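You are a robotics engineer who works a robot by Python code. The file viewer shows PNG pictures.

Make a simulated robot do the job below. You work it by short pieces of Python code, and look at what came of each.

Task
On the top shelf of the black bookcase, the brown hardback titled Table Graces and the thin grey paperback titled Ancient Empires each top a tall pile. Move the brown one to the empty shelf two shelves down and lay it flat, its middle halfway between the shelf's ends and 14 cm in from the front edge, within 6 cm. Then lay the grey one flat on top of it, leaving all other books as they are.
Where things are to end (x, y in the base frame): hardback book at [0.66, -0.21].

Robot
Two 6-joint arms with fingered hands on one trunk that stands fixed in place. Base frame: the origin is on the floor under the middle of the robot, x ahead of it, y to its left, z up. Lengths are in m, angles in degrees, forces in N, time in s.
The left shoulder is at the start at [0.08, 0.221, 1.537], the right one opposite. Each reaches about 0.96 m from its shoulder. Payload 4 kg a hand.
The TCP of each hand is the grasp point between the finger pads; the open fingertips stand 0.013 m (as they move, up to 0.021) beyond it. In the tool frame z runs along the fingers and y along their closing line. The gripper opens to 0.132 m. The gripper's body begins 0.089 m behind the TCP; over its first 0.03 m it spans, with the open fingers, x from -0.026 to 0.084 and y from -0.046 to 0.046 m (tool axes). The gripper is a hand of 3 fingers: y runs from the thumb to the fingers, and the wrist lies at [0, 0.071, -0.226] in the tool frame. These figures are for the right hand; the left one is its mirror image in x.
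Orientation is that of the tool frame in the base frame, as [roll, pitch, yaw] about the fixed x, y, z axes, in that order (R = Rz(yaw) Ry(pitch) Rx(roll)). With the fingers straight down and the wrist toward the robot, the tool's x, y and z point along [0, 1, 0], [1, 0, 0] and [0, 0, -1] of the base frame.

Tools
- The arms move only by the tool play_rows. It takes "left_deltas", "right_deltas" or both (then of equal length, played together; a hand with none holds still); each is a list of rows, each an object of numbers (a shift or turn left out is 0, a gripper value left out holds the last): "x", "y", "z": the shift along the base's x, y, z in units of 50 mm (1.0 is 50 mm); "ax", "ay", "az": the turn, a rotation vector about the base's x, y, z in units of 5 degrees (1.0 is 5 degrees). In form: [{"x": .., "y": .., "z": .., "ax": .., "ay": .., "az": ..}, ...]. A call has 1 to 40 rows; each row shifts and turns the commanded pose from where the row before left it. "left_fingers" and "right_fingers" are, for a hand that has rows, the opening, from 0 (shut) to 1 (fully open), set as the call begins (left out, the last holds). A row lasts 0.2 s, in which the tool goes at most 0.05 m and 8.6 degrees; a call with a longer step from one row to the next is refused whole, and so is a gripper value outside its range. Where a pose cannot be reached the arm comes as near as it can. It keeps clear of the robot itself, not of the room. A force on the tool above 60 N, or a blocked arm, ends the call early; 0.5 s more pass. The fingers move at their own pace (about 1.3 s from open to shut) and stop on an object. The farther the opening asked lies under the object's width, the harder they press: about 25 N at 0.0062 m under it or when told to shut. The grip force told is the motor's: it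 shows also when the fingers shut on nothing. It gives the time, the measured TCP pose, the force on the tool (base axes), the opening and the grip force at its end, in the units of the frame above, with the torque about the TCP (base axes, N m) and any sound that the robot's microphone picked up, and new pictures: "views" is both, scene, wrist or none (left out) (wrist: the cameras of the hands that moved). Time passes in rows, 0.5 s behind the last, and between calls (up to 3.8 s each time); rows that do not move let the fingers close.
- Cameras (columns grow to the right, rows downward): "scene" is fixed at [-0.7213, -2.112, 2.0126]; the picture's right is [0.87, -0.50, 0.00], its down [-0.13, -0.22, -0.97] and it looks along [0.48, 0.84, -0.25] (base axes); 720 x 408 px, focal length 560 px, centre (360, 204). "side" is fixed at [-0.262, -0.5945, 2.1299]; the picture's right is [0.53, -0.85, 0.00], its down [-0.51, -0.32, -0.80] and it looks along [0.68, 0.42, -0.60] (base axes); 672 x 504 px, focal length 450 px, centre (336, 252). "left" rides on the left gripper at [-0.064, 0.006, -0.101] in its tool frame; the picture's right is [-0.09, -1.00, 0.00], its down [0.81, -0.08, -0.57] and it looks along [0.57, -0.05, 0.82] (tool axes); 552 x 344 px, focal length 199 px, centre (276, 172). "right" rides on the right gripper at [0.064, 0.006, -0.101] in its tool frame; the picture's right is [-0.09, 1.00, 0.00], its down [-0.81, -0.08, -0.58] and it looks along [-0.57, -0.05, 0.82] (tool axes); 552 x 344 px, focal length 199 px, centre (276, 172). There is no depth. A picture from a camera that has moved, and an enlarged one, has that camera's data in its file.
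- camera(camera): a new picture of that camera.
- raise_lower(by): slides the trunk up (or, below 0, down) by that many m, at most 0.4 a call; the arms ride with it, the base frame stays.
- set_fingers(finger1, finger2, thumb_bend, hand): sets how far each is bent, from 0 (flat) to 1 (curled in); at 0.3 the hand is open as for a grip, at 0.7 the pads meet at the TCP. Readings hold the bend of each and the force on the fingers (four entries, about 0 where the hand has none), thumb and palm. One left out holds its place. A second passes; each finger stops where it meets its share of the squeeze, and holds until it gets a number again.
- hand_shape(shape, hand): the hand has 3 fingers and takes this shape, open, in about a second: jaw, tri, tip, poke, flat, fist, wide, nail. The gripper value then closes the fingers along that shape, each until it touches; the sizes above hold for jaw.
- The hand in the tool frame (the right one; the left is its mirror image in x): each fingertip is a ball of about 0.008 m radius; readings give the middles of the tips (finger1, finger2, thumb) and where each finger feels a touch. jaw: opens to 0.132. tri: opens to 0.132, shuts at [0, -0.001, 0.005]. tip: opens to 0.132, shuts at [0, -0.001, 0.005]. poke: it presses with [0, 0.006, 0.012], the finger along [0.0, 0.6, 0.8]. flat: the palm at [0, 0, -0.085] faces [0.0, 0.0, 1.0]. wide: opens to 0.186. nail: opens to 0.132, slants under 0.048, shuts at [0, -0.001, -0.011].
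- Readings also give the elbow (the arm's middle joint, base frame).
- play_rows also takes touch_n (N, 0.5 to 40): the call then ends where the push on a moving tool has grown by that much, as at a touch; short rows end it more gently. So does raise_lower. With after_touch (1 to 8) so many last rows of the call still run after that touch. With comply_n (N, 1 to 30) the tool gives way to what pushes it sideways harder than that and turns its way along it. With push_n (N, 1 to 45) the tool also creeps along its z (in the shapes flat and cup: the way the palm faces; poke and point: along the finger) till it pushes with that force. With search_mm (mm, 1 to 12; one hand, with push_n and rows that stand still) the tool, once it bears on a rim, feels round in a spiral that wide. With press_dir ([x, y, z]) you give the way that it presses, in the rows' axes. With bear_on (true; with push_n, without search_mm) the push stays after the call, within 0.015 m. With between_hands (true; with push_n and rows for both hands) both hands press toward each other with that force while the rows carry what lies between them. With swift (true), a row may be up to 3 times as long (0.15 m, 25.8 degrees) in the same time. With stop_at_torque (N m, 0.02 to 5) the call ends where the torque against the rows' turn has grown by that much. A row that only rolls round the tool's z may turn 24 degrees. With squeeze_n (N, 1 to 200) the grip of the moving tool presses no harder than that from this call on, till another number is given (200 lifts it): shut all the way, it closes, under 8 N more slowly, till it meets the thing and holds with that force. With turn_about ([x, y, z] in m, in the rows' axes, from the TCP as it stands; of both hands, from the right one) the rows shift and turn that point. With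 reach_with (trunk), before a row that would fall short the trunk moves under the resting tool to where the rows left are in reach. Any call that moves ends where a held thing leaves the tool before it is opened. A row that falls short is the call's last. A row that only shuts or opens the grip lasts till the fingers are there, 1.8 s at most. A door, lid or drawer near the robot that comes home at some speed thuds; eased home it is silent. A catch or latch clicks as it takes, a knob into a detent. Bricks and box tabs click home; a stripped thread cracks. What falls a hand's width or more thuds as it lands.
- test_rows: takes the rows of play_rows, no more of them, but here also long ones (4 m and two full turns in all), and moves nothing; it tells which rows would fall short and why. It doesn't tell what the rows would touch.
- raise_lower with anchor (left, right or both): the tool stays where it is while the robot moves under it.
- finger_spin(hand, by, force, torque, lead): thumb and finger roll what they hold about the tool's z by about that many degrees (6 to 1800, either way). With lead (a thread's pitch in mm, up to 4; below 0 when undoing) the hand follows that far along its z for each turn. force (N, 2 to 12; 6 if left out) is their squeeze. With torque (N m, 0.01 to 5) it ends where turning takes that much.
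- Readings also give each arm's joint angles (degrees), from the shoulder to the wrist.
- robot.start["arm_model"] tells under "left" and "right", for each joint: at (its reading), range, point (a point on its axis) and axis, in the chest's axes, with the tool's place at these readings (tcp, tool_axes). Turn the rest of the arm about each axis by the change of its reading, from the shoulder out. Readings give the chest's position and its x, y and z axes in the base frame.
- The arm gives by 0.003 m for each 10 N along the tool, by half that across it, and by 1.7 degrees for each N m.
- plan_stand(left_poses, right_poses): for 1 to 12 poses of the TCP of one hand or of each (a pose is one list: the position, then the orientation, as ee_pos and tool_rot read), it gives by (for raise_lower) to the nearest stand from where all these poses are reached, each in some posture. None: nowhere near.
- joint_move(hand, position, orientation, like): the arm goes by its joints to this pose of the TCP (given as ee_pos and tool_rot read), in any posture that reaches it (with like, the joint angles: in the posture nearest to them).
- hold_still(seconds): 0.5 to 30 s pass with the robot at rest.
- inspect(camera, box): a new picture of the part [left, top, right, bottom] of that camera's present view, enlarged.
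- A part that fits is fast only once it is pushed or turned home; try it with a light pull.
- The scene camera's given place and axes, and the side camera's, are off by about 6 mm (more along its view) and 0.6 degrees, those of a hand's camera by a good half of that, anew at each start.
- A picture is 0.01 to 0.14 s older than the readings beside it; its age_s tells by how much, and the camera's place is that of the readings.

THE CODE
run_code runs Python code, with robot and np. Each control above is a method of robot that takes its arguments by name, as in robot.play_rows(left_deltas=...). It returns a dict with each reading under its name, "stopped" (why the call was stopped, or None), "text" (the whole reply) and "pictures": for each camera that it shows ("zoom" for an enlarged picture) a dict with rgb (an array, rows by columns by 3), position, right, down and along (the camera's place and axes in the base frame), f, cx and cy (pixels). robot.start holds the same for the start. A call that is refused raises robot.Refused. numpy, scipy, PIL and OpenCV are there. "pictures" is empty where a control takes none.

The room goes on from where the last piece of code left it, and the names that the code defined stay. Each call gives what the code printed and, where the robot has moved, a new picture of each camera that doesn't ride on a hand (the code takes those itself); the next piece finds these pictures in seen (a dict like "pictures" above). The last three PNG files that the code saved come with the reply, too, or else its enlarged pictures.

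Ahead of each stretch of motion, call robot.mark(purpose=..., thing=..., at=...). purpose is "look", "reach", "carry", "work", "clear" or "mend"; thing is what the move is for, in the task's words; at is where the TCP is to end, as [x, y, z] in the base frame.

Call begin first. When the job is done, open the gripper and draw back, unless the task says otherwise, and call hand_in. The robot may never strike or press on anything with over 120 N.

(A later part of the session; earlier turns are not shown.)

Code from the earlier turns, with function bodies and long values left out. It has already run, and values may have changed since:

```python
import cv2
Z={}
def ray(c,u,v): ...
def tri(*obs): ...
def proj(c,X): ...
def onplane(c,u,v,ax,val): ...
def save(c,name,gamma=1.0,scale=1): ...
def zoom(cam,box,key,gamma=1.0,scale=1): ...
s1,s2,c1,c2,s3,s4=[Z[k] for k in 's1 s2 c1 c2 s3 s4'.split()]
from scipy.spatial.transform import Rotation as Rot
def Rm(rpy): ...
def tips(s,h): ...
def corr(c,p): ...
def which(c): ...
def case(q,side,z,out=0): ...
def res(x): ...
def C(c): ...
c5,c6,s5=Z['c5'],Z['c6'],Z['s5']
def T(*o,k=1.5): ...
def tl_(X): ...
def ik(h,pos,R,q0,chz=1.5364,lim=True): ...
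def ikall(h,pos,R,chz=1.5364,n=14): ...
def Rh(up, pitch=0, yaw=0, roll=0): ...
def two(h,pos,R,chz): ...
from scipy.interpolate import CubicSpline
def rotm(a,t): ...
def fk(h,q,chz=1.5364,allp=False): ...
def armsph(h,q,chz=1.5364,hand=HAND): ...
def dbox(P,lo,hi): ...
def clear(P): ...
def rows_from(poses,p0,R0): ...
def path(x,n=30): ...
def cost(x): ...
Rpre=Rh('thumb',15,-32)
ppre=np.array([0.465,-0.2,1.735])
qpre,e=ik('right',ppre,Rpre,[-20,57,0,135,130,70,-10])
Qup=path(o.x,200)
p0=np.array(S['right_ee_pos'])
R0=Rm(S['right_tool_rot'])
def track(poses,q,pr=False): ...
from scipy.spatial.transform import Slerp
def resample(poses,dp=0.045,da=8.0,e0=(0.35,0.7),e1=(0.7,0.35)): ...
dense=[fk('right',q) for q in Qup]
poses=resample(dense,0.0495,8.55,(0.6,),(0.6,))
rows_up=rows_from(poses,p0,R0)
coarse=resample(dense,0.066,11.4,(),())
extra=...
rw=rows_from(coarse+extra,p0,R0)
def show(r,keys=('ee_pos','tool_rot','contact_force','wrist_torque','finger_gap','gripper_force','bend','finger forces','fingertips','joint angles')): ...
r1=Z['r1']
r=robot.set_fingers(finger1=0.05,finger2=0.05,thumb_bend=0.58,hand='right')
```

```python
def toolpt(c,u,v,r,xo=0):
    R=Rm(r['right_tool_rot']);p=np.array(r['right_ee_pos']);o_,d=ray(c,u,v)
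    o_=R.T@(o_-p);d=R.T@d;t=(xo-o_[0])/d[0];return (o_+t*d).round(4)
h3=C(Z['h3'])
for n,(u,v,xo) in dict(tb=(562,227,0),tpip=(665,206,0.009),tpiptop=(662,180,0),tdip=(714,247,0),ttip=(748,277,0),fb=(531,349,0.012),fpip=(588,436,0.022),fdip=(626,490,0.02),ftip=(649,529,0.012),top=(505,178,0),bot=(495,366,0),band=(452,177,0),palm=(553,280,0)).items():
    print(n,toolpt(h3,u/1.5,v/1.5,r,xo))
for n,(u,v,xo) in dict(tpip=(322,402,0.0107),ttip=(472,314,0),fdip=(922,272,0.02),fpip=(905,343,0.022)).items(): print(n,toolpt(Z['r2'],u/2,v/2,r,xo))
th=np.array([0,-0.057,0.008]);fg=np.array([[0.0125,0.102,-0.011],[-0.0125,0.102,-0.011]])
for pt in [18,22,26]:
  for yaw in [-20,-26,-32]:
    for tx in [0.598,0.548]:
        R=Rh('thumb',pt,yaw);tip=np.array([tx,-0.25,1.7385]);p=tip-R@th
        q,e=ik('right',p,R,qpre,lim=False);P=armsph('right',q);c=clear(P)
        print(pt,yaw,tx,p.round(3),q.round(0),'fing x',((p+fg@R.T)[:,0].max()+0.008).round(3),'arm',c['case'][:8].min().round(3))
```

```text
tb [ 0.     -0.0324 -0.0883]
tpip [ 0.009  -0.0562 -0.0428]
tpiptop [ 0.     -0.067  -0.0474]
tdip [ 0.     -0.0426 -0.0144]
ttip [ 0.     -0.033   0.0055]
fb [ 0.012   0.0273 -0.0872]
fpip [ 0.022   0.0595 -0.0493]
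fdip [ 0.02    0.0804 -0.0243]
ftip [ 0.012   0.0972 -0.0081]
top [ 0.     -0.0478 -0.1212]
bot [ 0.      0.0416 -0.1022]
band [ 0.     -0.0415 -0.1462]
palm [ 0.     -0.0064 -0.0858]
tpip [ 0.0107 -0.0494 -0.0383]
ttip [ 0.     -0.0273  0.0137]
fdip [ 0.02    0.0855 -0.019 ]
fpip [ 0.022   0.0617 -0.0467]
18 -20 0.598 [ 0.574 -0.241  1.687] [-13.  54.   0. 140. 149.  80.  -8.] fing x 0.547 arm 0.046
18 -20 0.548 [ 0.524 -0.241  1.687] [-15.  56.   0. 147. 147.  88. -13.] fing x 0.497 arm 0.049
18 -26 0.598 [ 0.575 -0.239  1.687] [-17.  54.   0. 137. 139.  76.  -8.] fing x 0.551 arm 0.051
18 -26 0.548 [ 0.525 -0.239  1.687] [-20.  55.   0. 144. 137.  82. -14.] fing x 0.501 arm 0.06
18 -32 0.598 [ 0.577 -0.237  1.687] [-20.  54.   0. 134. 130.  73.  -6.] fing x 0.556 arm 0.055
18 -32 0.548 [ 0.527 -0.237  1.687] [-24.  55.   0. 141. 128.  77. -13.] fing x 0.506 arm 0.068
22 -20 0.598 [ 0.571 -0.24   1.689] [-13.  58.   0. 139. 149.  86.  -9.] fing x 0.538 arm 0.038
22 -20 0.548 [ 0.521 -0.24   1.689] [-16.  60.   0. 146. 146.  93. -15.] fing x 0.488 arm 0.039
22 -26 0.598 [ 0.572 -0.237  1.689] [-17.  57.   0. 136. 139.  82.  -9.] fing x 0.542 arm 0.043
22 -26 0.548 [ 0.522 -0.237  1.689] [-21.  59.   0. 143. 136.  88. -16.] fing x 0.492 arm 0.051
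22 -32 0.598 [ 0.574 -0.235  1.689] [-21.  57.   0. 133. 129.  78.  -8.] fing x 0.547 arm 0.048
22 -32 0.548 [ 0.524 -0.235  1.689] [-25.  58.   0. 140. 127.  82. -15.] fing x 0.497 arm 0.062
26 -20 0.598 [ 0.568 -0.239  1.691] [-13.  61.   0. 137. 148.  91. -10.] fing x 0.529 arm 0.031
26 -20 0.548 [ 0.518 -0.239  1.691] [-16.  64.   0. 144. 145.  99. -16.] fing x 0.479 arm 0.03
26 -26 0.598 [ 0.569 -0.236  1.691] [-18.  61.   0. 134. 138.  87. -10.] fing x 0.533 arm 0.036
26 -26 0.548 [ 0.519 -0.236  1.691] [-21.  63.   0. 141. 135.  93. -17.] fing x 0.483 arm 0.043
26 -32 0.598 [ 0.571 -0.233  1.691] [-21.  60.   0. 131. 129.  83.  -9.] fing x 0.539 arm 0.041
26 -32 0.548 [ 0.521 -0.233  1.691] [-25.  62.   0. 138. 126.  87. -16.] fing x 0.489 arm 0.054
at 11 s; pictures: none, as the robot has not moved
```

```python
print('Pond',tri((Z['r2'],812/2,345/2),(C(s2),136,312)),'Early',tri((Z['r2'],740/2,372/2),(C(s2),131,275)))
r=robot.set_fingers(finger1=0.0,finger2=0.0,thumb_bend=0.42,hand='right');show(r,('ee_pos','bend','fingertips'))
CMD=[ppre.copy(),Rpre.copy()]
def line(way,n=40,start=None):
    # dense path through waypoints (p,R), corners rounded
    W=[tuple(start or CMD)]+[(np.array(p,float),R) for p,R in way];out=[]
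    for (a,A),(b,B) in zip(W[:-1],W[1:]):
        w=Rot.from_matrix(B@A.T).as_rotvec()
        for t in np.linspace(0,1,n,endpoint=False):out.append((a+(b-a)*t,Rot.from_rotvec(w*t).as_matrix()@A))
    out.append(W[-1]);return out
def smooth(d,k=15):
    if k<2:return d
    P=np.array([p for p,_ in d]);Qt=Rot.from_matrix([R for _,R in d]).as_quat()
    for i in range(1,len(Qt)):
        if Qt[i]@Qt[i-1]<0:Qt[i]*=-1
    A=np.c_[P,Qt];A=np.vstack([np.repeat(A[:1],k,0),A,np.repeat(A[-1:],k,0)])
    A=np.array([A[i:i+k].mean(0) for i in range(len(A)-k+1)])
    return [(a[:3],Rot.from_quat(a[3:]).as_matrix()) for a in A]
def sync(r):
    CMD[0]=np.array(r['right_ee_pos']);CMD[1]=Rm(r['right_tool_rot'])
def play(poses,**kw):
    global last
    rows=rows_from(poses,*CMD);r=robot.play_rows(right_deltas=rows,**kw);last=r
    if r['stopped'] or 'push_n' in kw: sync(r)
    else: CMD[0],CMD[1]=poses[-1][0].copy(),poses[-1][1].copy()
    return r
ft=np.array(r['right_fingertips']);th=ft[2]
Rd=Rh('thumb',27,-23);pd=np.array([0.594,-0.25,1.7385+0.008])-Rd@th
print(pd,(pd+ft@Rd.T))
poses=resample(smooth(line([(pd+[-0.03,0.01,0.003],Rd),(pd,Rd)])),0.025,4)
for p,R in poses:print(p.round(3),(p+ft@R.T)[1:].round(3).tolist(),(p+R@[0,-0.066,-0.046]).round(3))
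```

```text
Pond (array([ 0.5014, -0.1689,  1.618 ]), [0.0025, 0.0025]) Early (array([ 0.5138, -0.1603,  1.6416]), [0.002, 0.002])
t 11.9 stopped None chest [0.0034, 0.0018, 1.537]
  ee_pos [0.4651, -0.2008, 1.7345]
  bend [0.0, 0.0, 0.42]
  fingertips [[0.012, 0.1039, -0.013], [-0.0115, 0.1035, -0.0132], [-0.0002, -0.0546, 0.0036]]
[ 0.5682 -0.2392  1.6995] [[ 0.5094 -0.2273  1.6128]
 [ 0.5186 -0.2057  1.6133]
 [ 0.594  -0.25    1.7465]]
[ 0.472 -0.203  1.732] [[0.442, -0.172, 1.636], [0.488, -0.212, 1.784]] [ 0.45  -0.189  1.808]
[ 0.485 -0.208  1.726] [[0.451, -0.176, 1.632], [0.503, -0.218, 1.777]] [ 0.465 -0.196  1.803]
[ 0.504 -0.216  1.718] [[0.465, -0.183, 1.626], [0.525, -0.226, 1.767]] [ 0.487 -0.207  1.796]
[ 0.523 -0.223  1.709] [[0.478, -0.19, 1.621], [0.547, -0.234, 1.757]] [ 0.51  -0.217  1.788]
[ 0.544 -0.231  1.702] [[0.494, -0.198, 1.616], [0.57, -0.242, 1.749]] [ 0.534 -0.227  1.782]
[ 0.56  -0.237  1.7  ] [[0.511, -0.203, 1.614], [0.586, -0.247, 1.747]] [ 0.55  -0.232  1.78 ]
[ 0.568 -0.239  1.699] [[0.519, -0.206, 1.613], [0.594, -0.25, 1.746]] [ 0.558 -0.235  1.779]
at 12 s; pictures: scene, side
```

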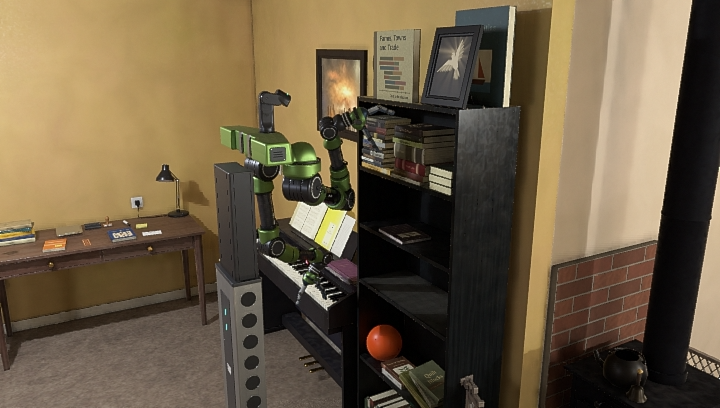

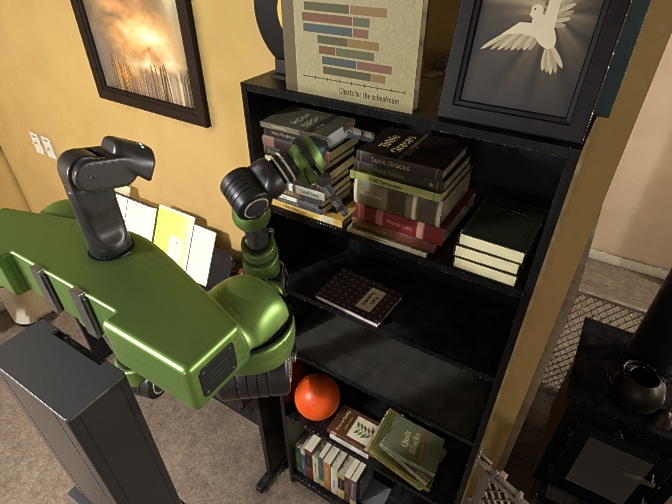

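```python
for n,o_ in dict(Pl=[(c1,307,233),(s2,140,311)],Pr=[(c1,418,264),(s2,436,401)],El=[(c1,301,203),(s2,131,275)],Er=[(c1,406,228),(s2,414,350)],OSl=[(c1,295,156),(s2,119,197)]).items():print(n,T(*o_,k=1))
```

```text
Pl (array([ 0.5418, -0.1515,  1.5946]), [0.0006, 0.0006])
Pr (array([ 0.5398, -0.3684,  1.5964]), [0.0006, 0.0006])
El (array([ 0.5333, -0.1492,  1.628 ]), [0.001, 0.001])
Er (array([ 0.5354, -0.3508,  1.6316]), [0.0, 0.0])
OSl (array([ 0.5334, -0.1374,  1.6811]), [0.001, 0.001])
at 12 s; pictures: none, as the robot has not moved
```

```python
robot.mark(purpose='reach',thing='brown hardback Table Graces',at=(pd-[0,0,0.008]).tolist())
r=play(poses);show(r,('ee_pos','tool_rot','contact_force','finger forces','joint angles'))
if not r['stopped'] and np.linalg.norm(r['right_contact_force'])<2.5:
    r=play([(pd-[0,0,0.003*i],Rd) for i in range(1,7)],touch_n=2.0,views='wrist');show(r);print(tips(r,'right'))
    save(r['pictures']['right'],'r3.png',0.7,2)
zoom('scene',[345,90,445,160],'h5',0.6,1.5);zoom('side',[320,105,480,225],'h6',0.6,1.5);
```

```text
t 14.6 stopped None chest [0.0038, 0.0012, 1.537]
  ee_pos [0.5679, -0.2408, 1.7003]
  tool_rot [-117.2, -0.2, -112.8]
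  contact_force [1.0, -0.3, 0.0]
  finger forces [0.1, 0.1, 0.1, 0.1, 0.0, 0.0]
  joint angles [-14.6, 63.8, 0.0, 135.3, 143.7, 92.4, -11.5]
t 16.2 stopped stopped in row 6 (right hand): the force on the tool changed by as much as was asked; the commanded pose now lies on the row's line, as far along as the tool got chest [0.0024, 0.0025, 1.5373]
  ee_pos [0.5678, -0.241, 1.6893]
  tool_rot [-116.9, -0.2, -112.9]
  contact_force [0.9, -0.2, 4.8]
  wrist_torque [-0.08, -0.09, 0.04]
  finger_gap 0.1448
  gripper_force 2.6
  bend [0.0, 0.0, 0.43]
  finger forces [0.0, 0.1, 0.0, 0.1, 5.1, 0.1]
  fingertips [[0.012, 0.1039, -0.013], [-0.0115, 0.1035, -0.0132], [-0.0002, -0.0546, 0.0036]]
  joint angles [-14.6, 61.8, 0.0, 136.5, 143.7, 91.5, -11.1]
[[ 0.509  -0.2295  1.6026]
 [ 0.5182 -0.2079  1.6029]
 [ 0.5937 -0.2515  1.7364]]
at 16 s; pictures: scene, side, r3.png, h5.png, h6.png
```

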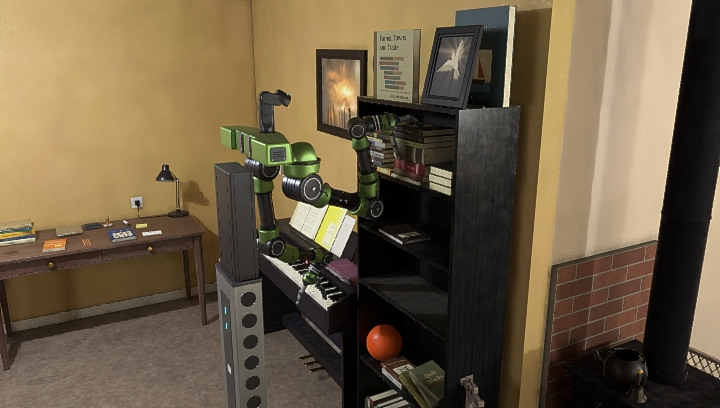

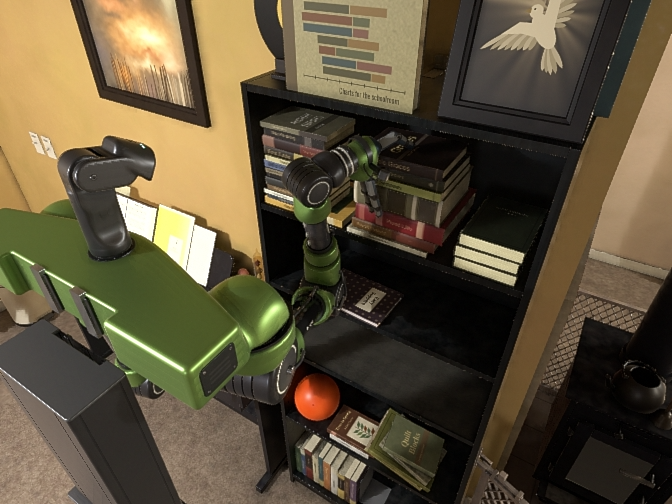

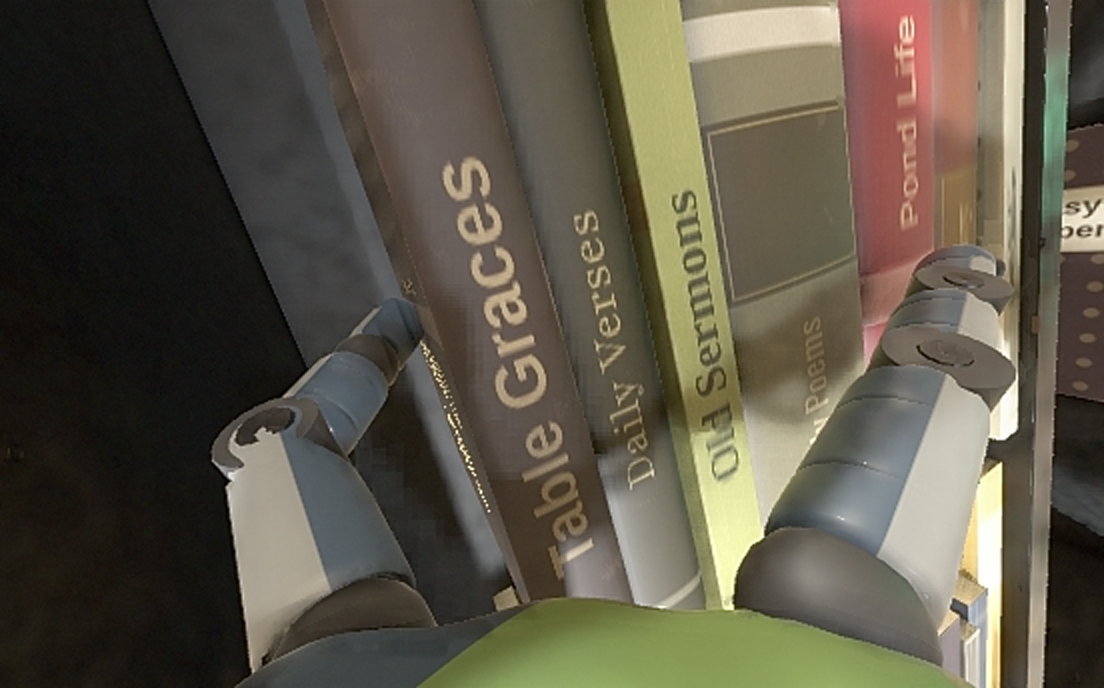

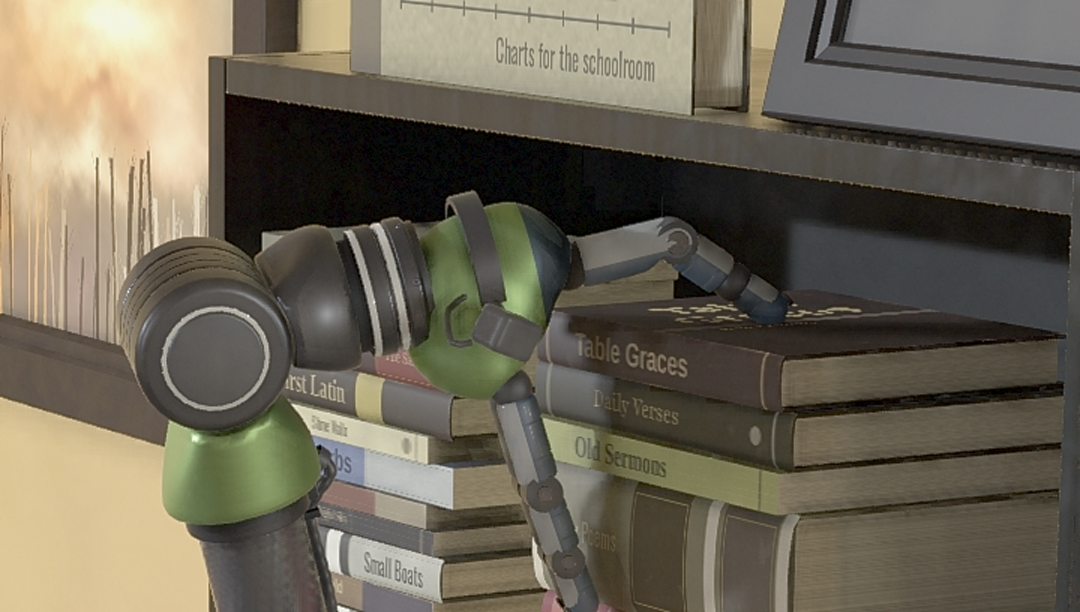

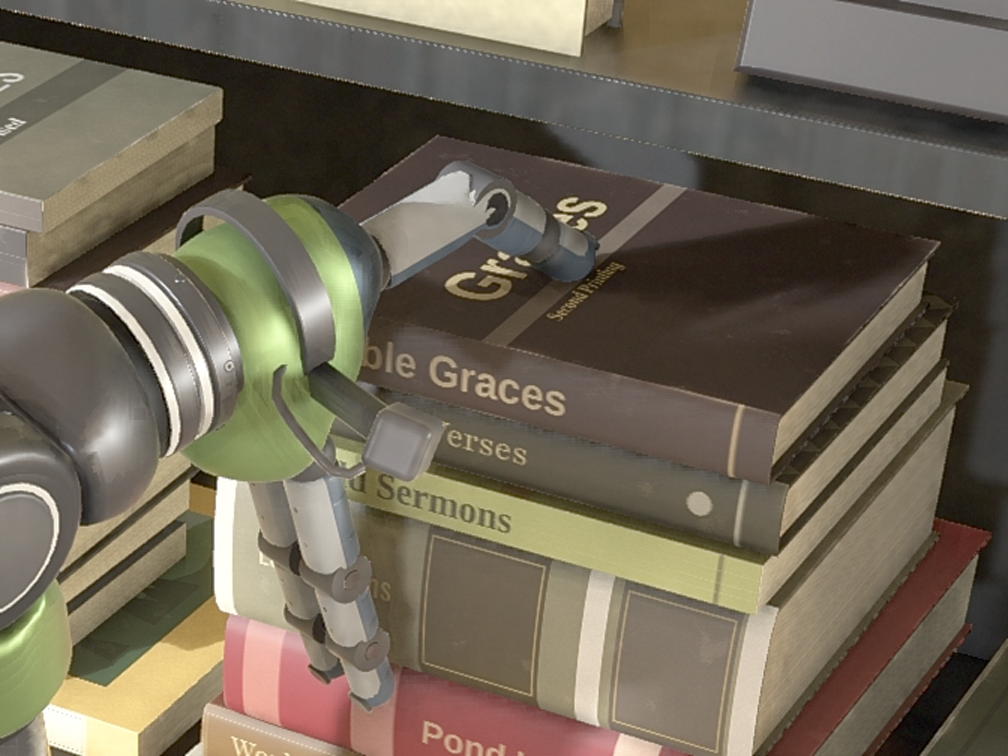

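```python
robot.mark(purpose='work',thing='brown hardback Table Graces',at=[0.519,-0.241,1.689])
r=robot.play_rows(right_deltas=[{'x':0},{'x':-0.06},{'x':-0.12},{'x':-0.14},{'x':-0.14}],push_n=7,press_dir=[0,0,-1],bear_on=True);show(r);print(tips(r,'right'));sync(r)
zoom('scene',[345,90,445,160],'h7',0.6,1.5);zoom('side',[320,105,480,225],'h8',0.6,1.5);
```

```text
t 17.9 stopped None chest [0.0017, 0.001, 1.5366]
  ee_pos [0.5415, -0.2388, 1.689]
  tool_rot [-116.6, -0.1, -112.7]
  contact_force [-0.8, 1.2, 6.0]
  wrist_torque [-0.13, -0.22, 0.06]
  finger_gap 0.1461
  gripper_force 3.5
  bend [0.0, 0.0, 0.36]
  finger forces [0.1, 0.0, 0.0, 0.0, 6.2, 0.0]
  fingertips [[0.012, 0.1039, -0.013], [-0.0115, 0.1035, -0.0132], [0.0, -0.0559, 0.0068]]
  joint angles [-16.1, 62.6, 0.0, 140.0, 142.2, 94.4, -14.0]
[[ 0.4832 -0.2276  1.6019]
 [ 0.4922 -0.2059  1.6023]
 [ 0.5702 -0.2507  1.7359]]
at 18 s; pictures: scene, side, h7.png, h8.png
```

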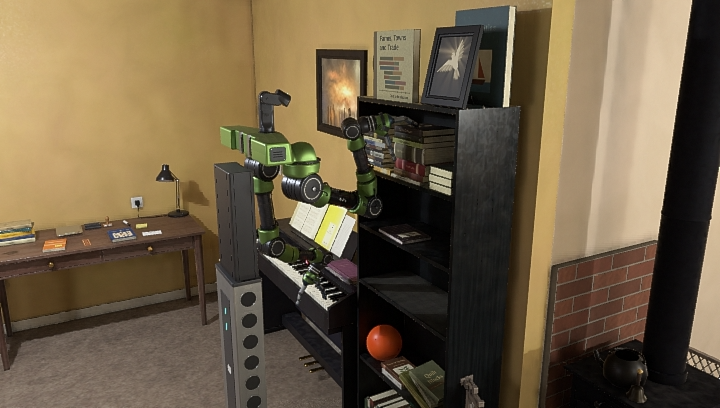

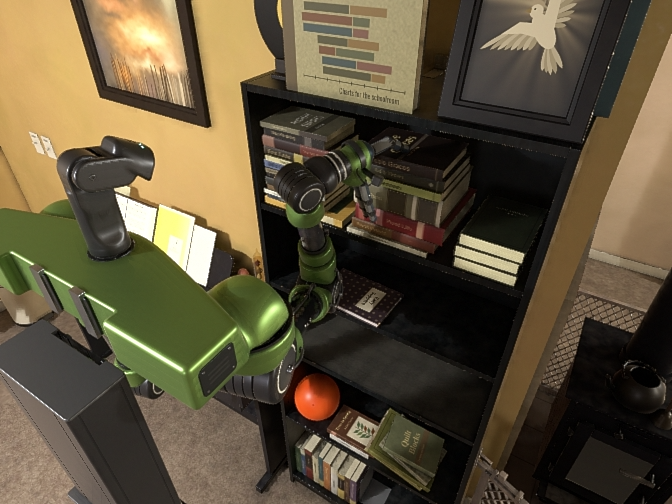

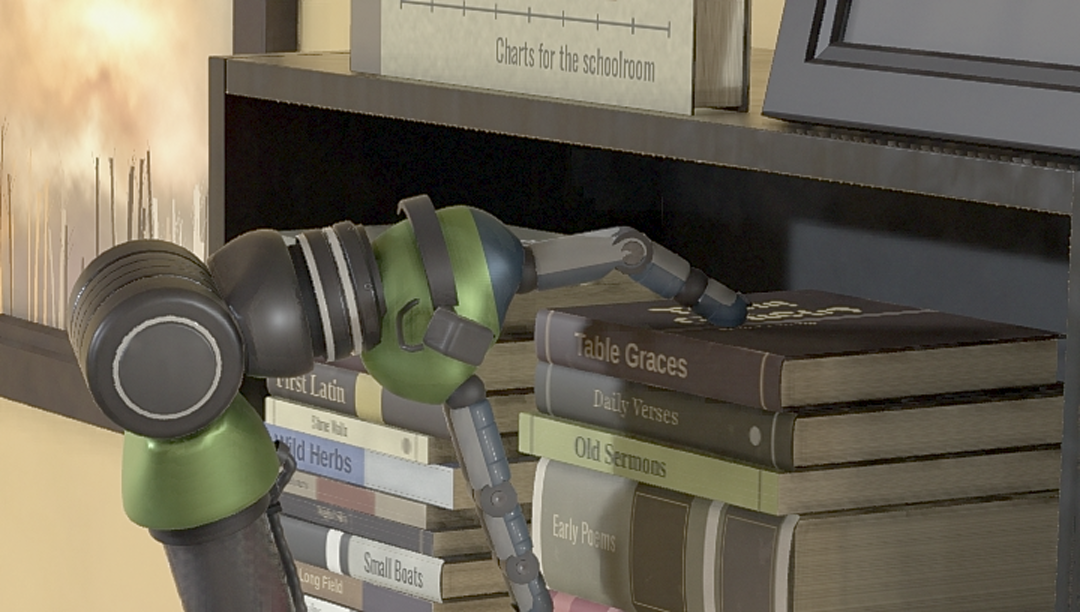

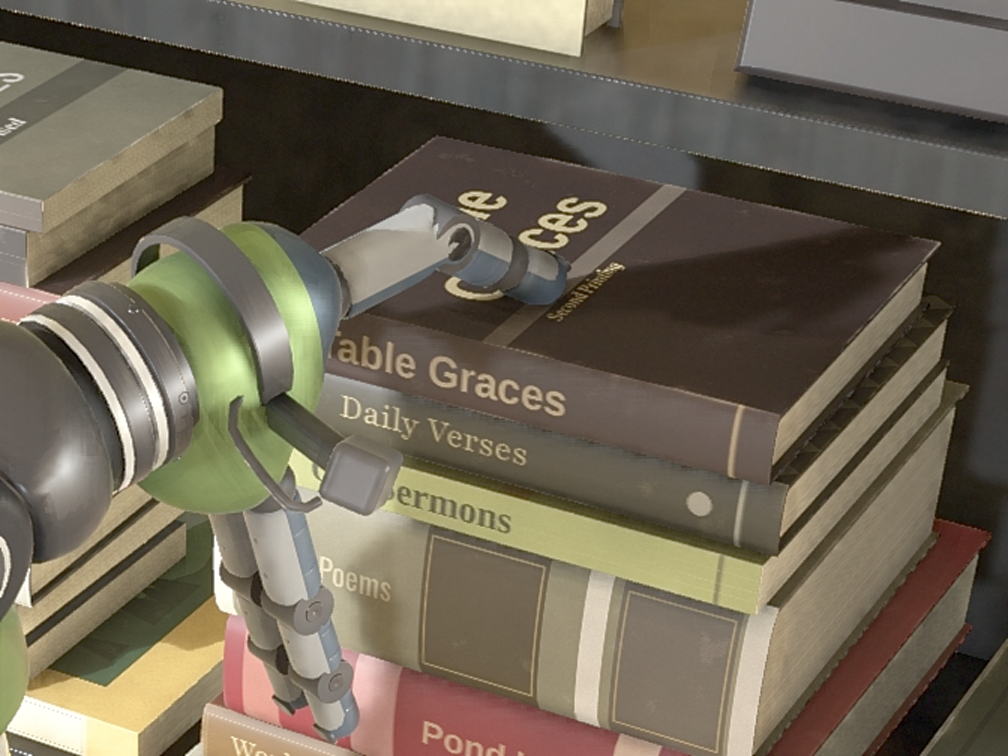

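```python
r=robot.play_rows(right_deltas=[{'x':0}]*3+[{'x':-0.05}]+[{'x':-0.08}]*4,push_n=15,press_dir=[0,0,-1],bear_on=True);show(r);print(tips(r,'right'));sync(r);print(r['text'][-900:])
zoom('scene',[345,90,445,160],'h9',0.6,1.5);zoom('side',[320,105,480,225],'h10',0.6,1.5);
```

```text
t 19.9 stopped None chest [0.0054, 0.0012, 1.5358]
  ee_pos [0.5274, -0.2396, 1.6846]
  tool_rot [-116.7, -0.3, -112.8]
  contact_force [4.6, 0.0, 12.3]
  wrist_torque [-0.14, -0.1, 0.09]
  finger_gap 0.1501
  gripper_force 5.7
  bend [0.0, 0.0, 0.39]
  finger forces [0.0, 0.0, 0.0, 0.1, 11.5, 0.0]
  fingertips [[0.012, 0.1039, -0.013], [-0.0115, 0.1035, -0.0132], [-0.0002, -0.061, 0.005]]
  joint angles [-17.2, 62.5, 0.0, 142.9, 141.2, 96.4, -16.2]
[[ 0.4688 -0.2285  1.5977]
 [ 0.4779 -0.2068  1.598 ]
 [ 0.557  -0.2515  1.7368]]
s: [16.1, -1.0, 0.0, 74.6, -11.1, -112.1, -16.7]
left_elbow: [0.1098, 0.229, 1.16]
right_ee_pos: [0.5274, -0.2396, 1.6846]
right_tool_rot: [-116.7, -0.3, -112.8]
right_contact_force: [4.6, 0.0, 12.3]
right_still pressing with: 15
right_wrist_torque: [-0.14, -0.1, 0.09]
right_finger_gap: 0.1501
right_gripper_force: 5.7
right_shape: fingers
right_bend: [0.0, 0.0, 0.39]
right_finger forces: [0.0, 0.0, 0.0, 0.1, 11.5, 0.0]
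right_fingertips: [[0.012, 0.1039, -0.013], [-0.0115, 0.1035, -0.0132], [-0.0002, -0.061, 0.005]]
right_touch: [-, -, [0.0004, -0.0548, 0.0071]]
right_joint angles: [-17.2, 62.5, 0.0, 142.9, 141.2, 96.4, -16.2]
right_elbow: [0.4165, -0.115, 1.3947]
right joints allow a turn about the tool's z of: [100.0, -20.0]
trunk travel left (down, up): [-0.789, 0.051]
chest position: [0.0054, 0.0012, 1.5358]
chest axes: [[1.0, 0.0, -0.0027], [0.0, 1.0, -0.0011], [0.0027, 0.0011, 1.0]]
at 20 s; pictures: scene, side, h9.png, h10.png
```

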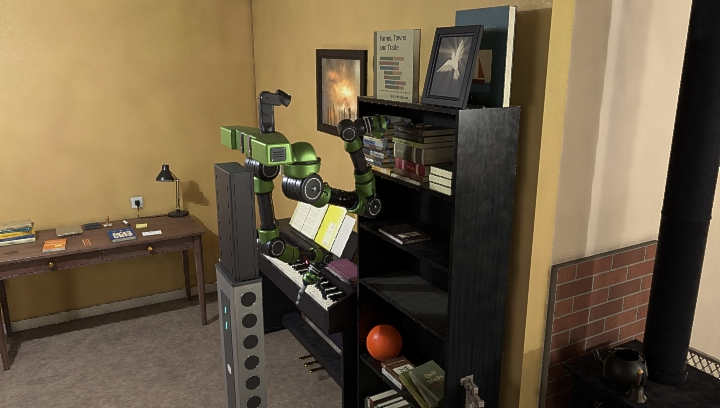

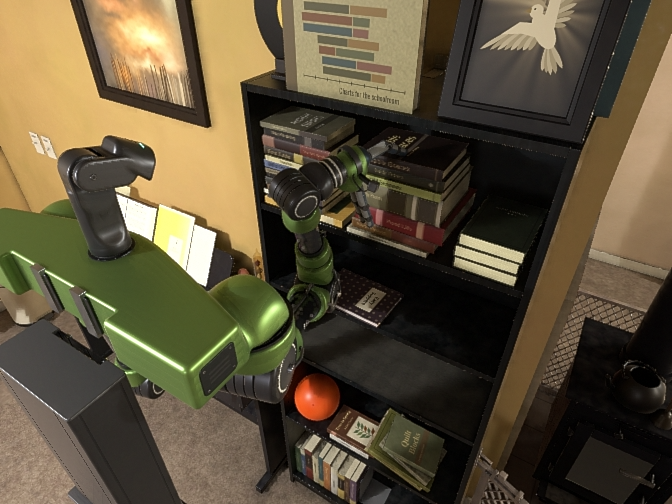

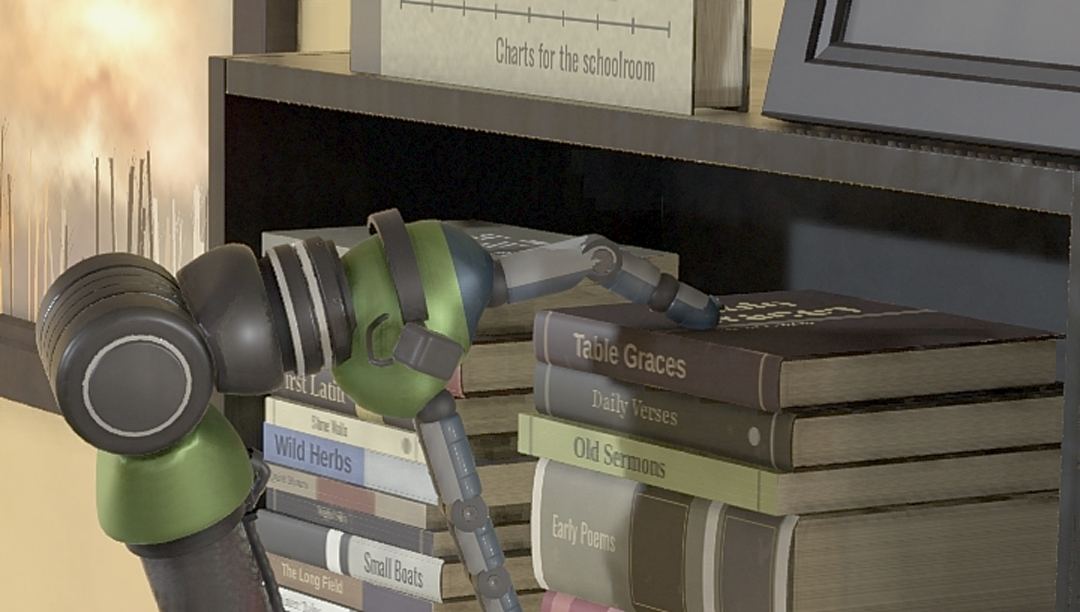

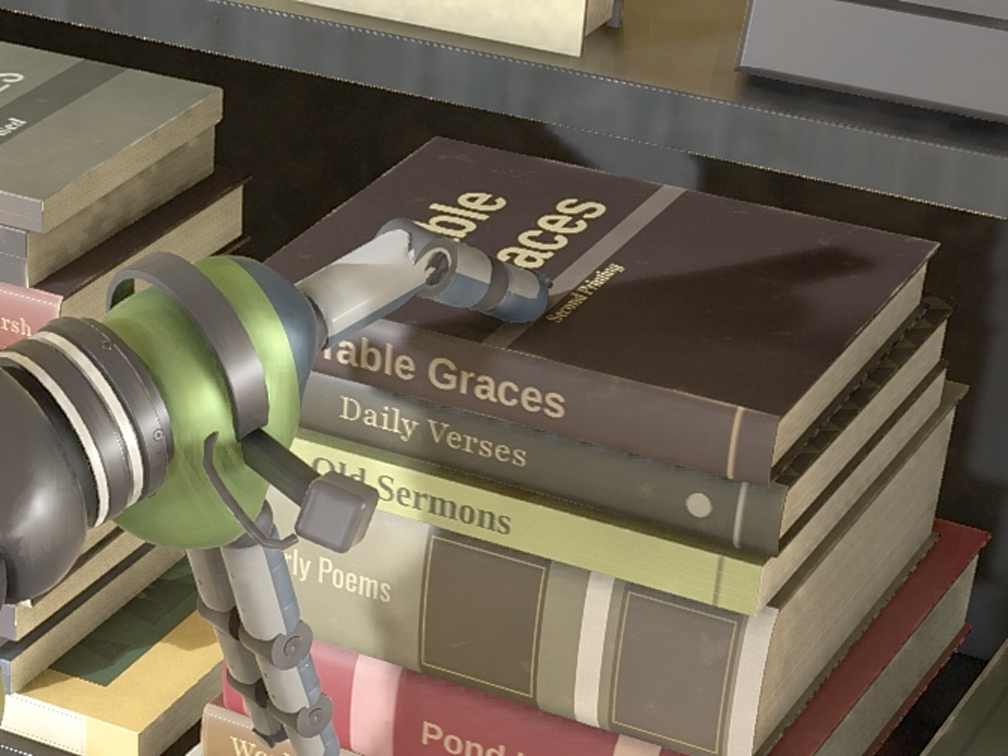

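```python
for i in range(2):
    r=robot.hold_still(seconds=0.8);show(r,('ee_pos','contact_force','wrist_torque','finger forces','bend','fingertips'))
a=Z['h6']['rgb'].astype(np.float32).mean(2);b=Z['h10']['rgb'].astype(np.float32).mean(2)
for n,(x0,y0,x1,y1) in dict(TG=(470,230,540,310),TGback=(560,140,640,200),DV=(440,320,540,365),OS=(460,365,540,410),Early=(400,410,540,480)).items():
    print(n,cv2.phaseCorrelate(a[y0:y1,x0:x1].copy(),b[y0:y1,x0:x1].copy(),cv2.createHanningWindow((x1-x0,y1-y0),cv2.CV_32F)))
```

```text
t 20.7 stopped None chest [0.0031, 0.0013, 1.5367]
  ee_pos [0.5266, -0.2386, 1.683]
  contact_force [3.8, 0.1, 11.5]
  wrist_torque [-0.17, -0.2, 0.05]
  finger forces [0.0, 0.1, 0.0, 0.1, 12.5, 0.1]
  bend [0.0, 0.0, 0.38]
  fingertips [[0.012, 0.1039, -0.013], [-0.0115, 0.1035, -0.0132], [-0.0002, -0.061, 0.005]]
t 21.5 stopped None chest [0.0031, 0.0014, 1.5367]
  ee_pos [0.5256, -0.2383, 1.6818]
  contact_force [3.4, 0.1, 14.6]
  wrist_torque [-0.17, -0.21, 0.06]
  finger forces [0.0, 0.0, 0.0, 0.1, 13.6, 0.0]
  bend [0.0, 0.0, 0.38]
  fingertips [[0.012, 0.1039, -0.013], [-0.0115, 0.1035, -0.0132], [-0.0005, -0.0616, 0.0042]]
TG ((-0.36465122114137927, 1.571697453786335), 1.0828111741277906)
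TGback ((-0.2832609315937944, 0.6286720075878272), 0.9930972319841385)
DV ((-0.3133694831151743, 1.4466278729794446), 1.019494930267334)
OS ((-0.4237474509209278, 1.3396005002114215), 1.0531553060478633)
Early ((0.28005655663747575, 0.26846507812046383), 0.866412337547467)
at 22 s; pictures: scene, side
```

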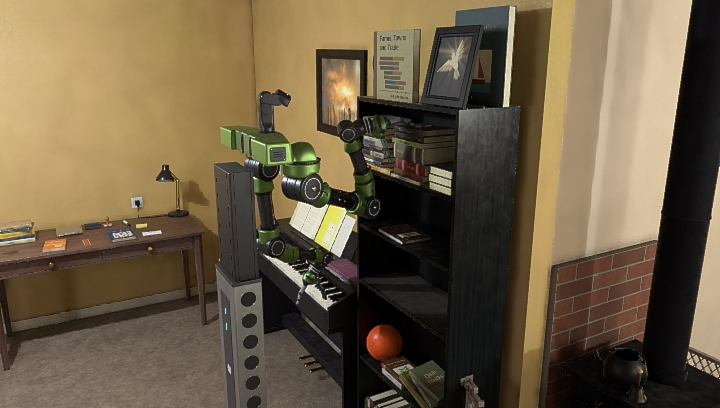

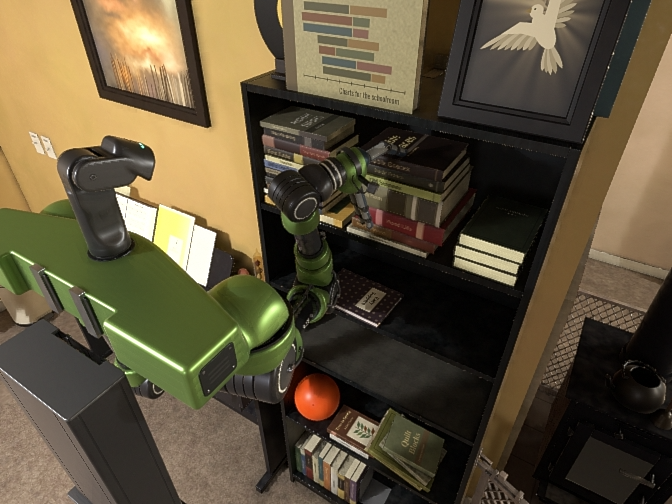

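```python
r=robot.play_rows(right_deltas=[{'x':-0.02}]*9,push_n=16,press_dir=[0,0,-1],bear_on=True);show(r);print(tips(r,'right'));sync(r)
zoom('scene',[345,90,445,160],'h9',0.6,1.5);zoom('side',[320,105,480,225],'h11',0.6,1.5);
def shifts(k0,k1):
    a=Z[k0]['rgb'].astype(np.float32).mean(2);b=Z[k1]['rgb'].astype(np.float32).mean(2)
    for n,(x0,y0,x1,y1) in dict(TG=(470,230,540,310),TGback=(560,140,640,200),DV=(440,320,540,365),OS=(460,365,540,410),Early=(400,410,540,480)).items():
        print(n,cv2.phaseCorrelate(a[y0:y1,x0:x1].copy(),b[y0:y1,x0:x1].copy(),cv2.createHanningWindow((x1-x0,y1-y0),cv2.CV_32F)))
shifts('h6','h11')
```

```text
t 23.7 stopped None chest [0.0038, 0.0021, 1.536]
  ee_pos [0.5181, -0.2384, 1.6783]
  tool_rot [-116.5, -0.4, -112.7]
  contact_force [6.3, 0.9, 15.4]
  wrist_torque [-0.18, -0.13, 0.06]
  finger_gap 0.1545
  gripper_force 7.4
  bend [0.0, 0.0, 0.38]
  finger forces [0.1, 0.0, 0.0, 0.0, 15.1, 0.0]
  fingertips [[0.012, 0.1039, -0.013], [-0.0115, 0.1035, -0.0132], [0.0006, -0.0649, 0.0029]]
  joint angles [-17.8, 62.1, 0.0, 144.7, 140.5, 97.1, -17.4]
[[ 0.4597 -0.2277  1.5912]
 [ 0.4688 -0.206   1.5915]
 [ 0.5471 -0.2508  1.7351]]
TG ((-1.6661788169028569, 3.0242536036178933), 1.016770809226566)
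TGback ((-1.03598357267402, 1.7000457185225422), 0.9114160205920537)
DV ((-1.5379684712522774, 3.0961458073580594), 0.889867379506429)
OS ((-1.1867583003589885, 2.6010299233774923), 1.0419958713319566)
Early ((-1.0576911249649328, 1.6351186398148414), 0.7223685661583771)
at 24 s; pictures: scene, side, h9.png, h11.png
```

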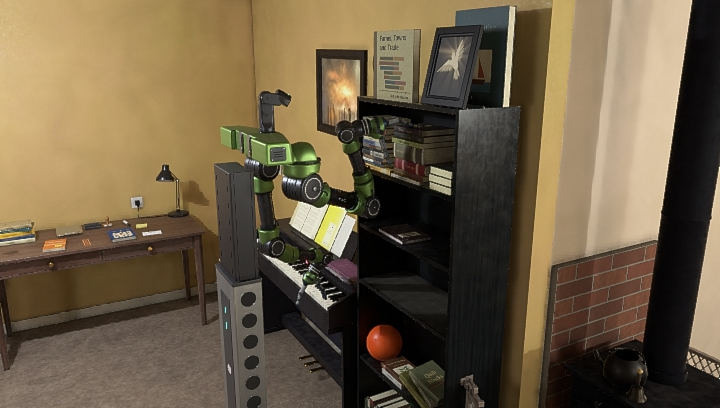

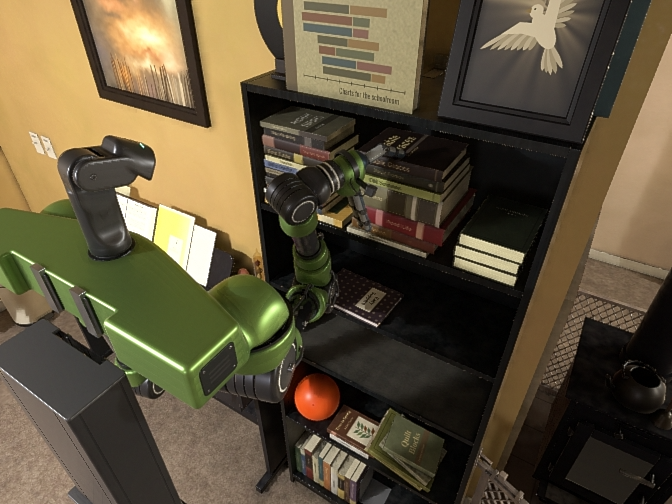

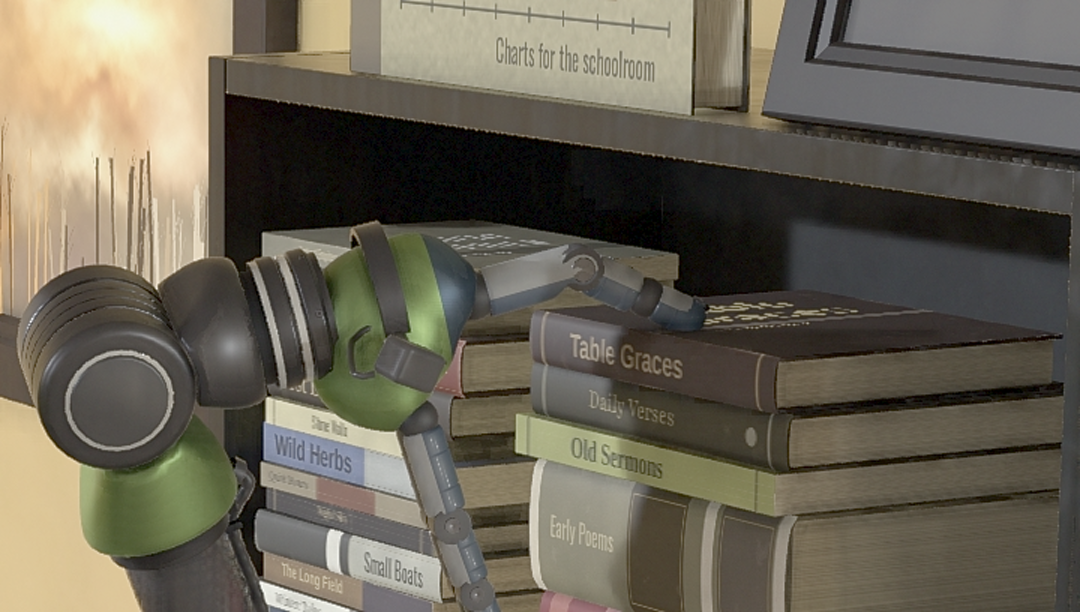

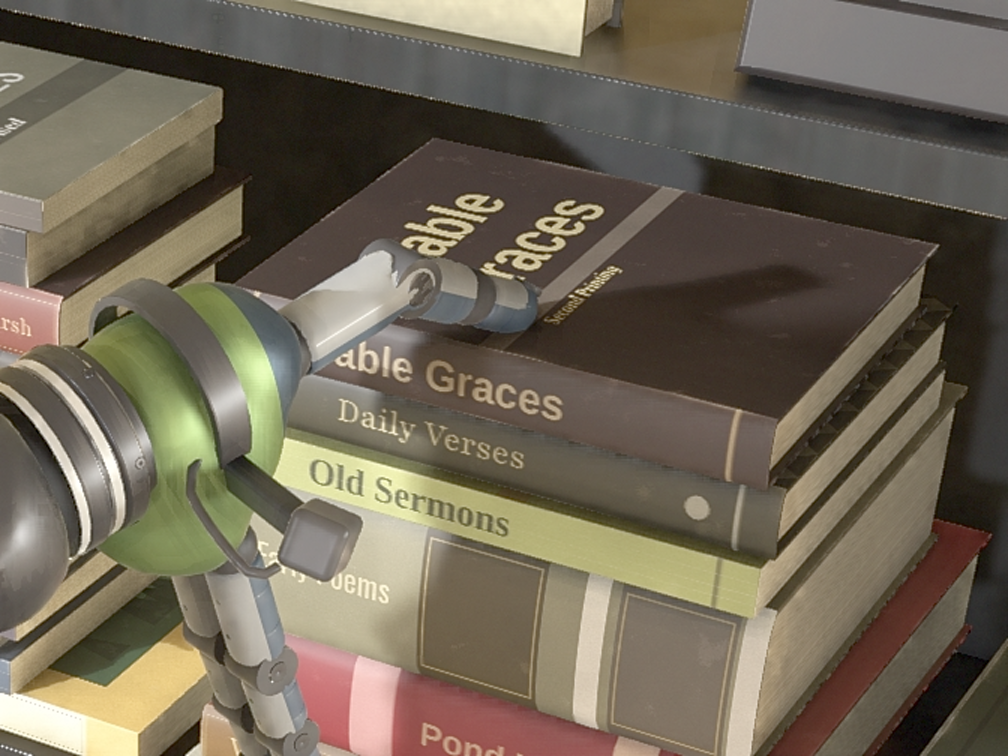

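```python
def R2(a):return np.array([[np.cos(a),-np.sin(a)],[np.sin(a),np.cos(a)]])
def simpush(path,c,phi,hx,hy,rho,mu,rb=0.008):
    c=np.array(c,float);log=[]
    for p in path:
        for it in range(3):
            l=R2(phi).T@(p-c);k=np.clip(l,[-hx,-hy],[hx,hy]);d=l-k;n_=np.linalg.norm(d)
            if n_>=rb or n_==0:break
            n=-d/n_;t=np.array([-n[1],n[0]]);pen=rb-n_
            J=np.array([-k[1],k[0]]);M=np.eye(2)+np.outer(J,J)/rho**2
            v=R2(phi).T@(p-prev) if it==0 else n*pen
            v=v+n*(pen-v@n)
            f=np.linalg.solve(M,v)
            if f@n<=0 or abs(f@t)>mu*(f@n):
                f=n+mu*np.sign(f@t)*t;f*=pen/(n@M@f)
            c=c+R2(phi)@f;phi+=J@f/rho**2
        prev=p;log.append((c.copy(),phi,l))
    return log
def curve(W,n=400):
    W=np.array(W,float);s=np.r_[0,np.cumsum(np.linalg.norm(np.diff(W,axis=0),axis=1))]
    return CubicSpline(s,W,bc_type='natural')(np.linspace(0,s[-1],n))
pp=curve([[0.572,-0.138],[0.556,-0.155],[0.533,-0.185],[0.513,-0.22],[0.502,-0.25]])
for rho in [0.067,0.09,0.12]:
  for mu in [0.3,0.45]:
    L=simpush(pp,[0.611,-0.2515],0,0.078,0.0975,rho,mu)
    for i in [199,399]:
        c,ph,l=L[i];print(rho,mu,pp[i].round(3),'com',c.round(3),'phi',round(np.degrees(ph)),'depth',round(l[0]+0.078,3),'corner',(c+R2(ph)@[-0.078,0.0975]).round(3))
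```

```text
0.067 0.3 [ 0.53 -0.19] com [ 0.609 -0.273] phi 20 depth 0.032 corner [ 0.503 -0.208]
0.067 0.3 [ 0.502 -0.25 ] com [ 0.614 -0.294] phi 40 depth 0.021 corner [ 0.491 -0.27 ]
0.067 0.45 [ 0.53 -0.19] com [ 0.608 -0.273] phi 20 depth 0.034 corner [ 0.501 -0.209]
0.067 0.45 [ 0.502 -0.25 ] com [ 0.611 -0.294] phi 42 depth 0.027 corner [ 0.487 -0.274]
0.09 0.3 [ 0.53 -0.19] com [ 0.606 -0.279] phi 15 depth 0.026 corner [ 0.506 -0.204]
0.09 0.3 [ 0.502 -0.25 ] com [ 0.61  -0.308] phi 32 depth 0.017 corner [ 0.492 -0.265]
0.09 0.45 [ 0.53 -0.19] com [ 0.603 -0.278] phi 16 depth 0.032 corner [ 0.502 -0.206]
0.09 0.45 [ 0.502 -0.25 ] com [ 0.604 -0.308] phi 34 depth 0.027 corner [ 0.485 -0.272]
0.12 0.3 [ 0.53 -0.19] com [ 0.604 -0.283] phi 10 depth 0.021 corner [ 0.51  -0.201]
0.12 0.3 [ 0.502 -0.25 ] com [ 0.604 -0.321] phi 23 depth 0.012 corner [ 0.494 -0.262]
0.12 0.45 [ 0.53 -0.19] com [ 0.6   -0.283] phi 11 depth 0.027 corner [ 0.505 -0.203]
0.12 0.45 [ 0.502 -0.25 ] com [ 0.596 -0.322] phi 25 depth 0.024 corner [ 0.484 -0.267]
at 24 s; pictures: none, as the robot has not moved
```

```python
th=np.array([0,-0.0546,0.0036])
def at_tip(tip,R,t=None): return (np.array(tip,float)-R@(th if t is None else t),R)
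def check(poses,q,fing=None,every=1):
    for i,(p,R) in enumerate(poses):
        q,e=ik('right',p,R,q,lim=False);c=clear(armsph('right',q))
        if i%every==0 or i==len(poses)-1:print(p.round(3),q.round(0),'arm-case %.3f body %.3f left %.3f'%(c['case'][:8].min(),c['body'].min(),c['left'].min()),'' if fing is None else (p+fing@R.T).round(3).tolist())
    return q
ftd=np.array([[-0.0115,0.1035,-0.0132],th])
Rs=Rh('thumb',24,-33)
way=[at_tip([0.547,-0.245,1.753],Rh('thumb',27,-25)),at_tip([0.568,-0.138,1.752],Rs),at_tip([0.573,-0.134,1.7195],Rs)]
poses=resample(smooth(line(way),13),0.022,4,(0.5,),(0.6,0.3))
qn=check(poses,r['right_joint angles'],ftd)
robot.mark(purpose='mend',thing='brown hardback Table Graces',at=poses[-1][0].tolist())
r=play(poses,views='wrist');show(r);print(tips(r,'right'))
Z['r4']=r['pictures']['right'];save(Z['r4'],'r4.png',0.7,2)
zoom('scene',[345,90,445,160],'h12',0.6,1.5);zoom('side',[320,105,480,225],'h13',0.6,1.5);shifts('h6','h13')
```

```text
[ 0.519 -0.237  1.688] [-19.  63.   0. 142. 139.  96. -17.] arm-case 0.038 body 0.135 left 0.294 [[0.47, -0.203, 1.601], [0.545, -0.247, 1.735]]
[ 0.522 -0.229  1.705] [-22.  66.   0. 139. 135.  94. -18.] arm-case 0.038 body 0.135 left 0.286 [[0.474, -0.194, 1.618], [0.548, -0.241, 1.752]]
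[ 0.527 -0.21   1.705] [-26.  65.   0. 137. 129.  90. -17.] arm-case 0.051 body 0.132 left 0.273 [[0.481, -0.174, 1.619], [0.552, -0.222, 1.753]]
[ 0.531 -0.19   1.705] [-30.  63.   0. 134. 124.  86. -15.] arm-case 0.065 body 0.134 left 0.261 [[0.487, -0.153, 1.618], [0.555, -0.203, 1.753]]
[ 0.536 -0.171  1.705] [-33.  62.   0. 132. 120.  82. -13.] arm-case 0.075 body 0.138 left 0.252 [[0.493, -0.133, 1.617], [0.559, -0.184, 1.752]]
[ 0.54  -0.151  1.704] [-36.  62.   0. 129. 115.  79. -10.] arm-case 0.085 body 0.146 left 0.237 [[0.499, -0.113, 1.616], [0.563, -0.165, 1.752]]
[ 0.545 -0.132  1.703] [-39.  61.   0. 126. 110.  76.  -6.] arm-case 0.094 body 0.153 left 0.221 [[0.505, -0.093, 1.614], [0.567, -0.145, 1.751]]
[ 0.549 -0.122  1.689] [-40.  58.   0. 125. 108.  75.  -4.] arm-case 0.101 body 0.158 left 0.214 [[0.51, -0.083, 1.6], [0.57, -0.136, 1.737]]
[ 0.551 -0.121  1.677] [-40.  56.   0. 126. 108.  75.  -2.] arm-case 0.104 body 0.160 left 0.212 [[0.512, -0.082, 1.588], [0.572, -0.135, 1.725]]
[ 0.552 -0.12   1.671] [-40.  55.   0. 126. 108.  75.  -2.] arm-case 0.106 body 0.161 left 0.212 [[0.512, -0.081, 1.582], [0.573, -0.134, 1.72]]
t 26.8 stopped None chest [0.0039, 0.0014, 1.5376]
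  ee_pos [0.5515, -0.1238, 1.6667]
  tool_rot [-114.7, 0.2, -123.4]
  contact_force [-0.9, -0.6, -0.1]
  wrist_torque [0.0, 0.01, -0.02]
  finger_gap 0.1352
  gripper_force 0.1
  bend [0.0, 0.0, 0.46]
  finger forces [0.0, 0.0, 0.0, 0.0, 0.0, 0.1]
  fingertips [[0.012, 0.1039, -0.013], [-0.0115, 0.1035, -0.0132], [0.0003, -0.0443, 0.0048]]
  joint angles [-39.7, 55.2, 0.0, 127.4, 107.7, 75.4, -2.2]
[[ 0.499  -0.1032  1.5777]
 [ 0.5119 -0.0835  1.5782]
 [ 0.5704 -0.1368  1.7049]]
TG ((-1.625716684091472, 2.1859052822867255), 1.0791590571403504)
TGback ((-1.3236395556837692, 1.523409556792462), 0.8882472105820973)
DV ((-1.4631408767353804, 2.386766371428166), 1.0562257456249662)
OS ((-1.4406005159271018, 2.2595861762185017), 1.0271384745173984)
Early ((-1.2592682558288004, 1.518978917064075), 0.7391425209280885)
at 27 s; pictures: scene, side, r4.png, h12.png, h13.png
```

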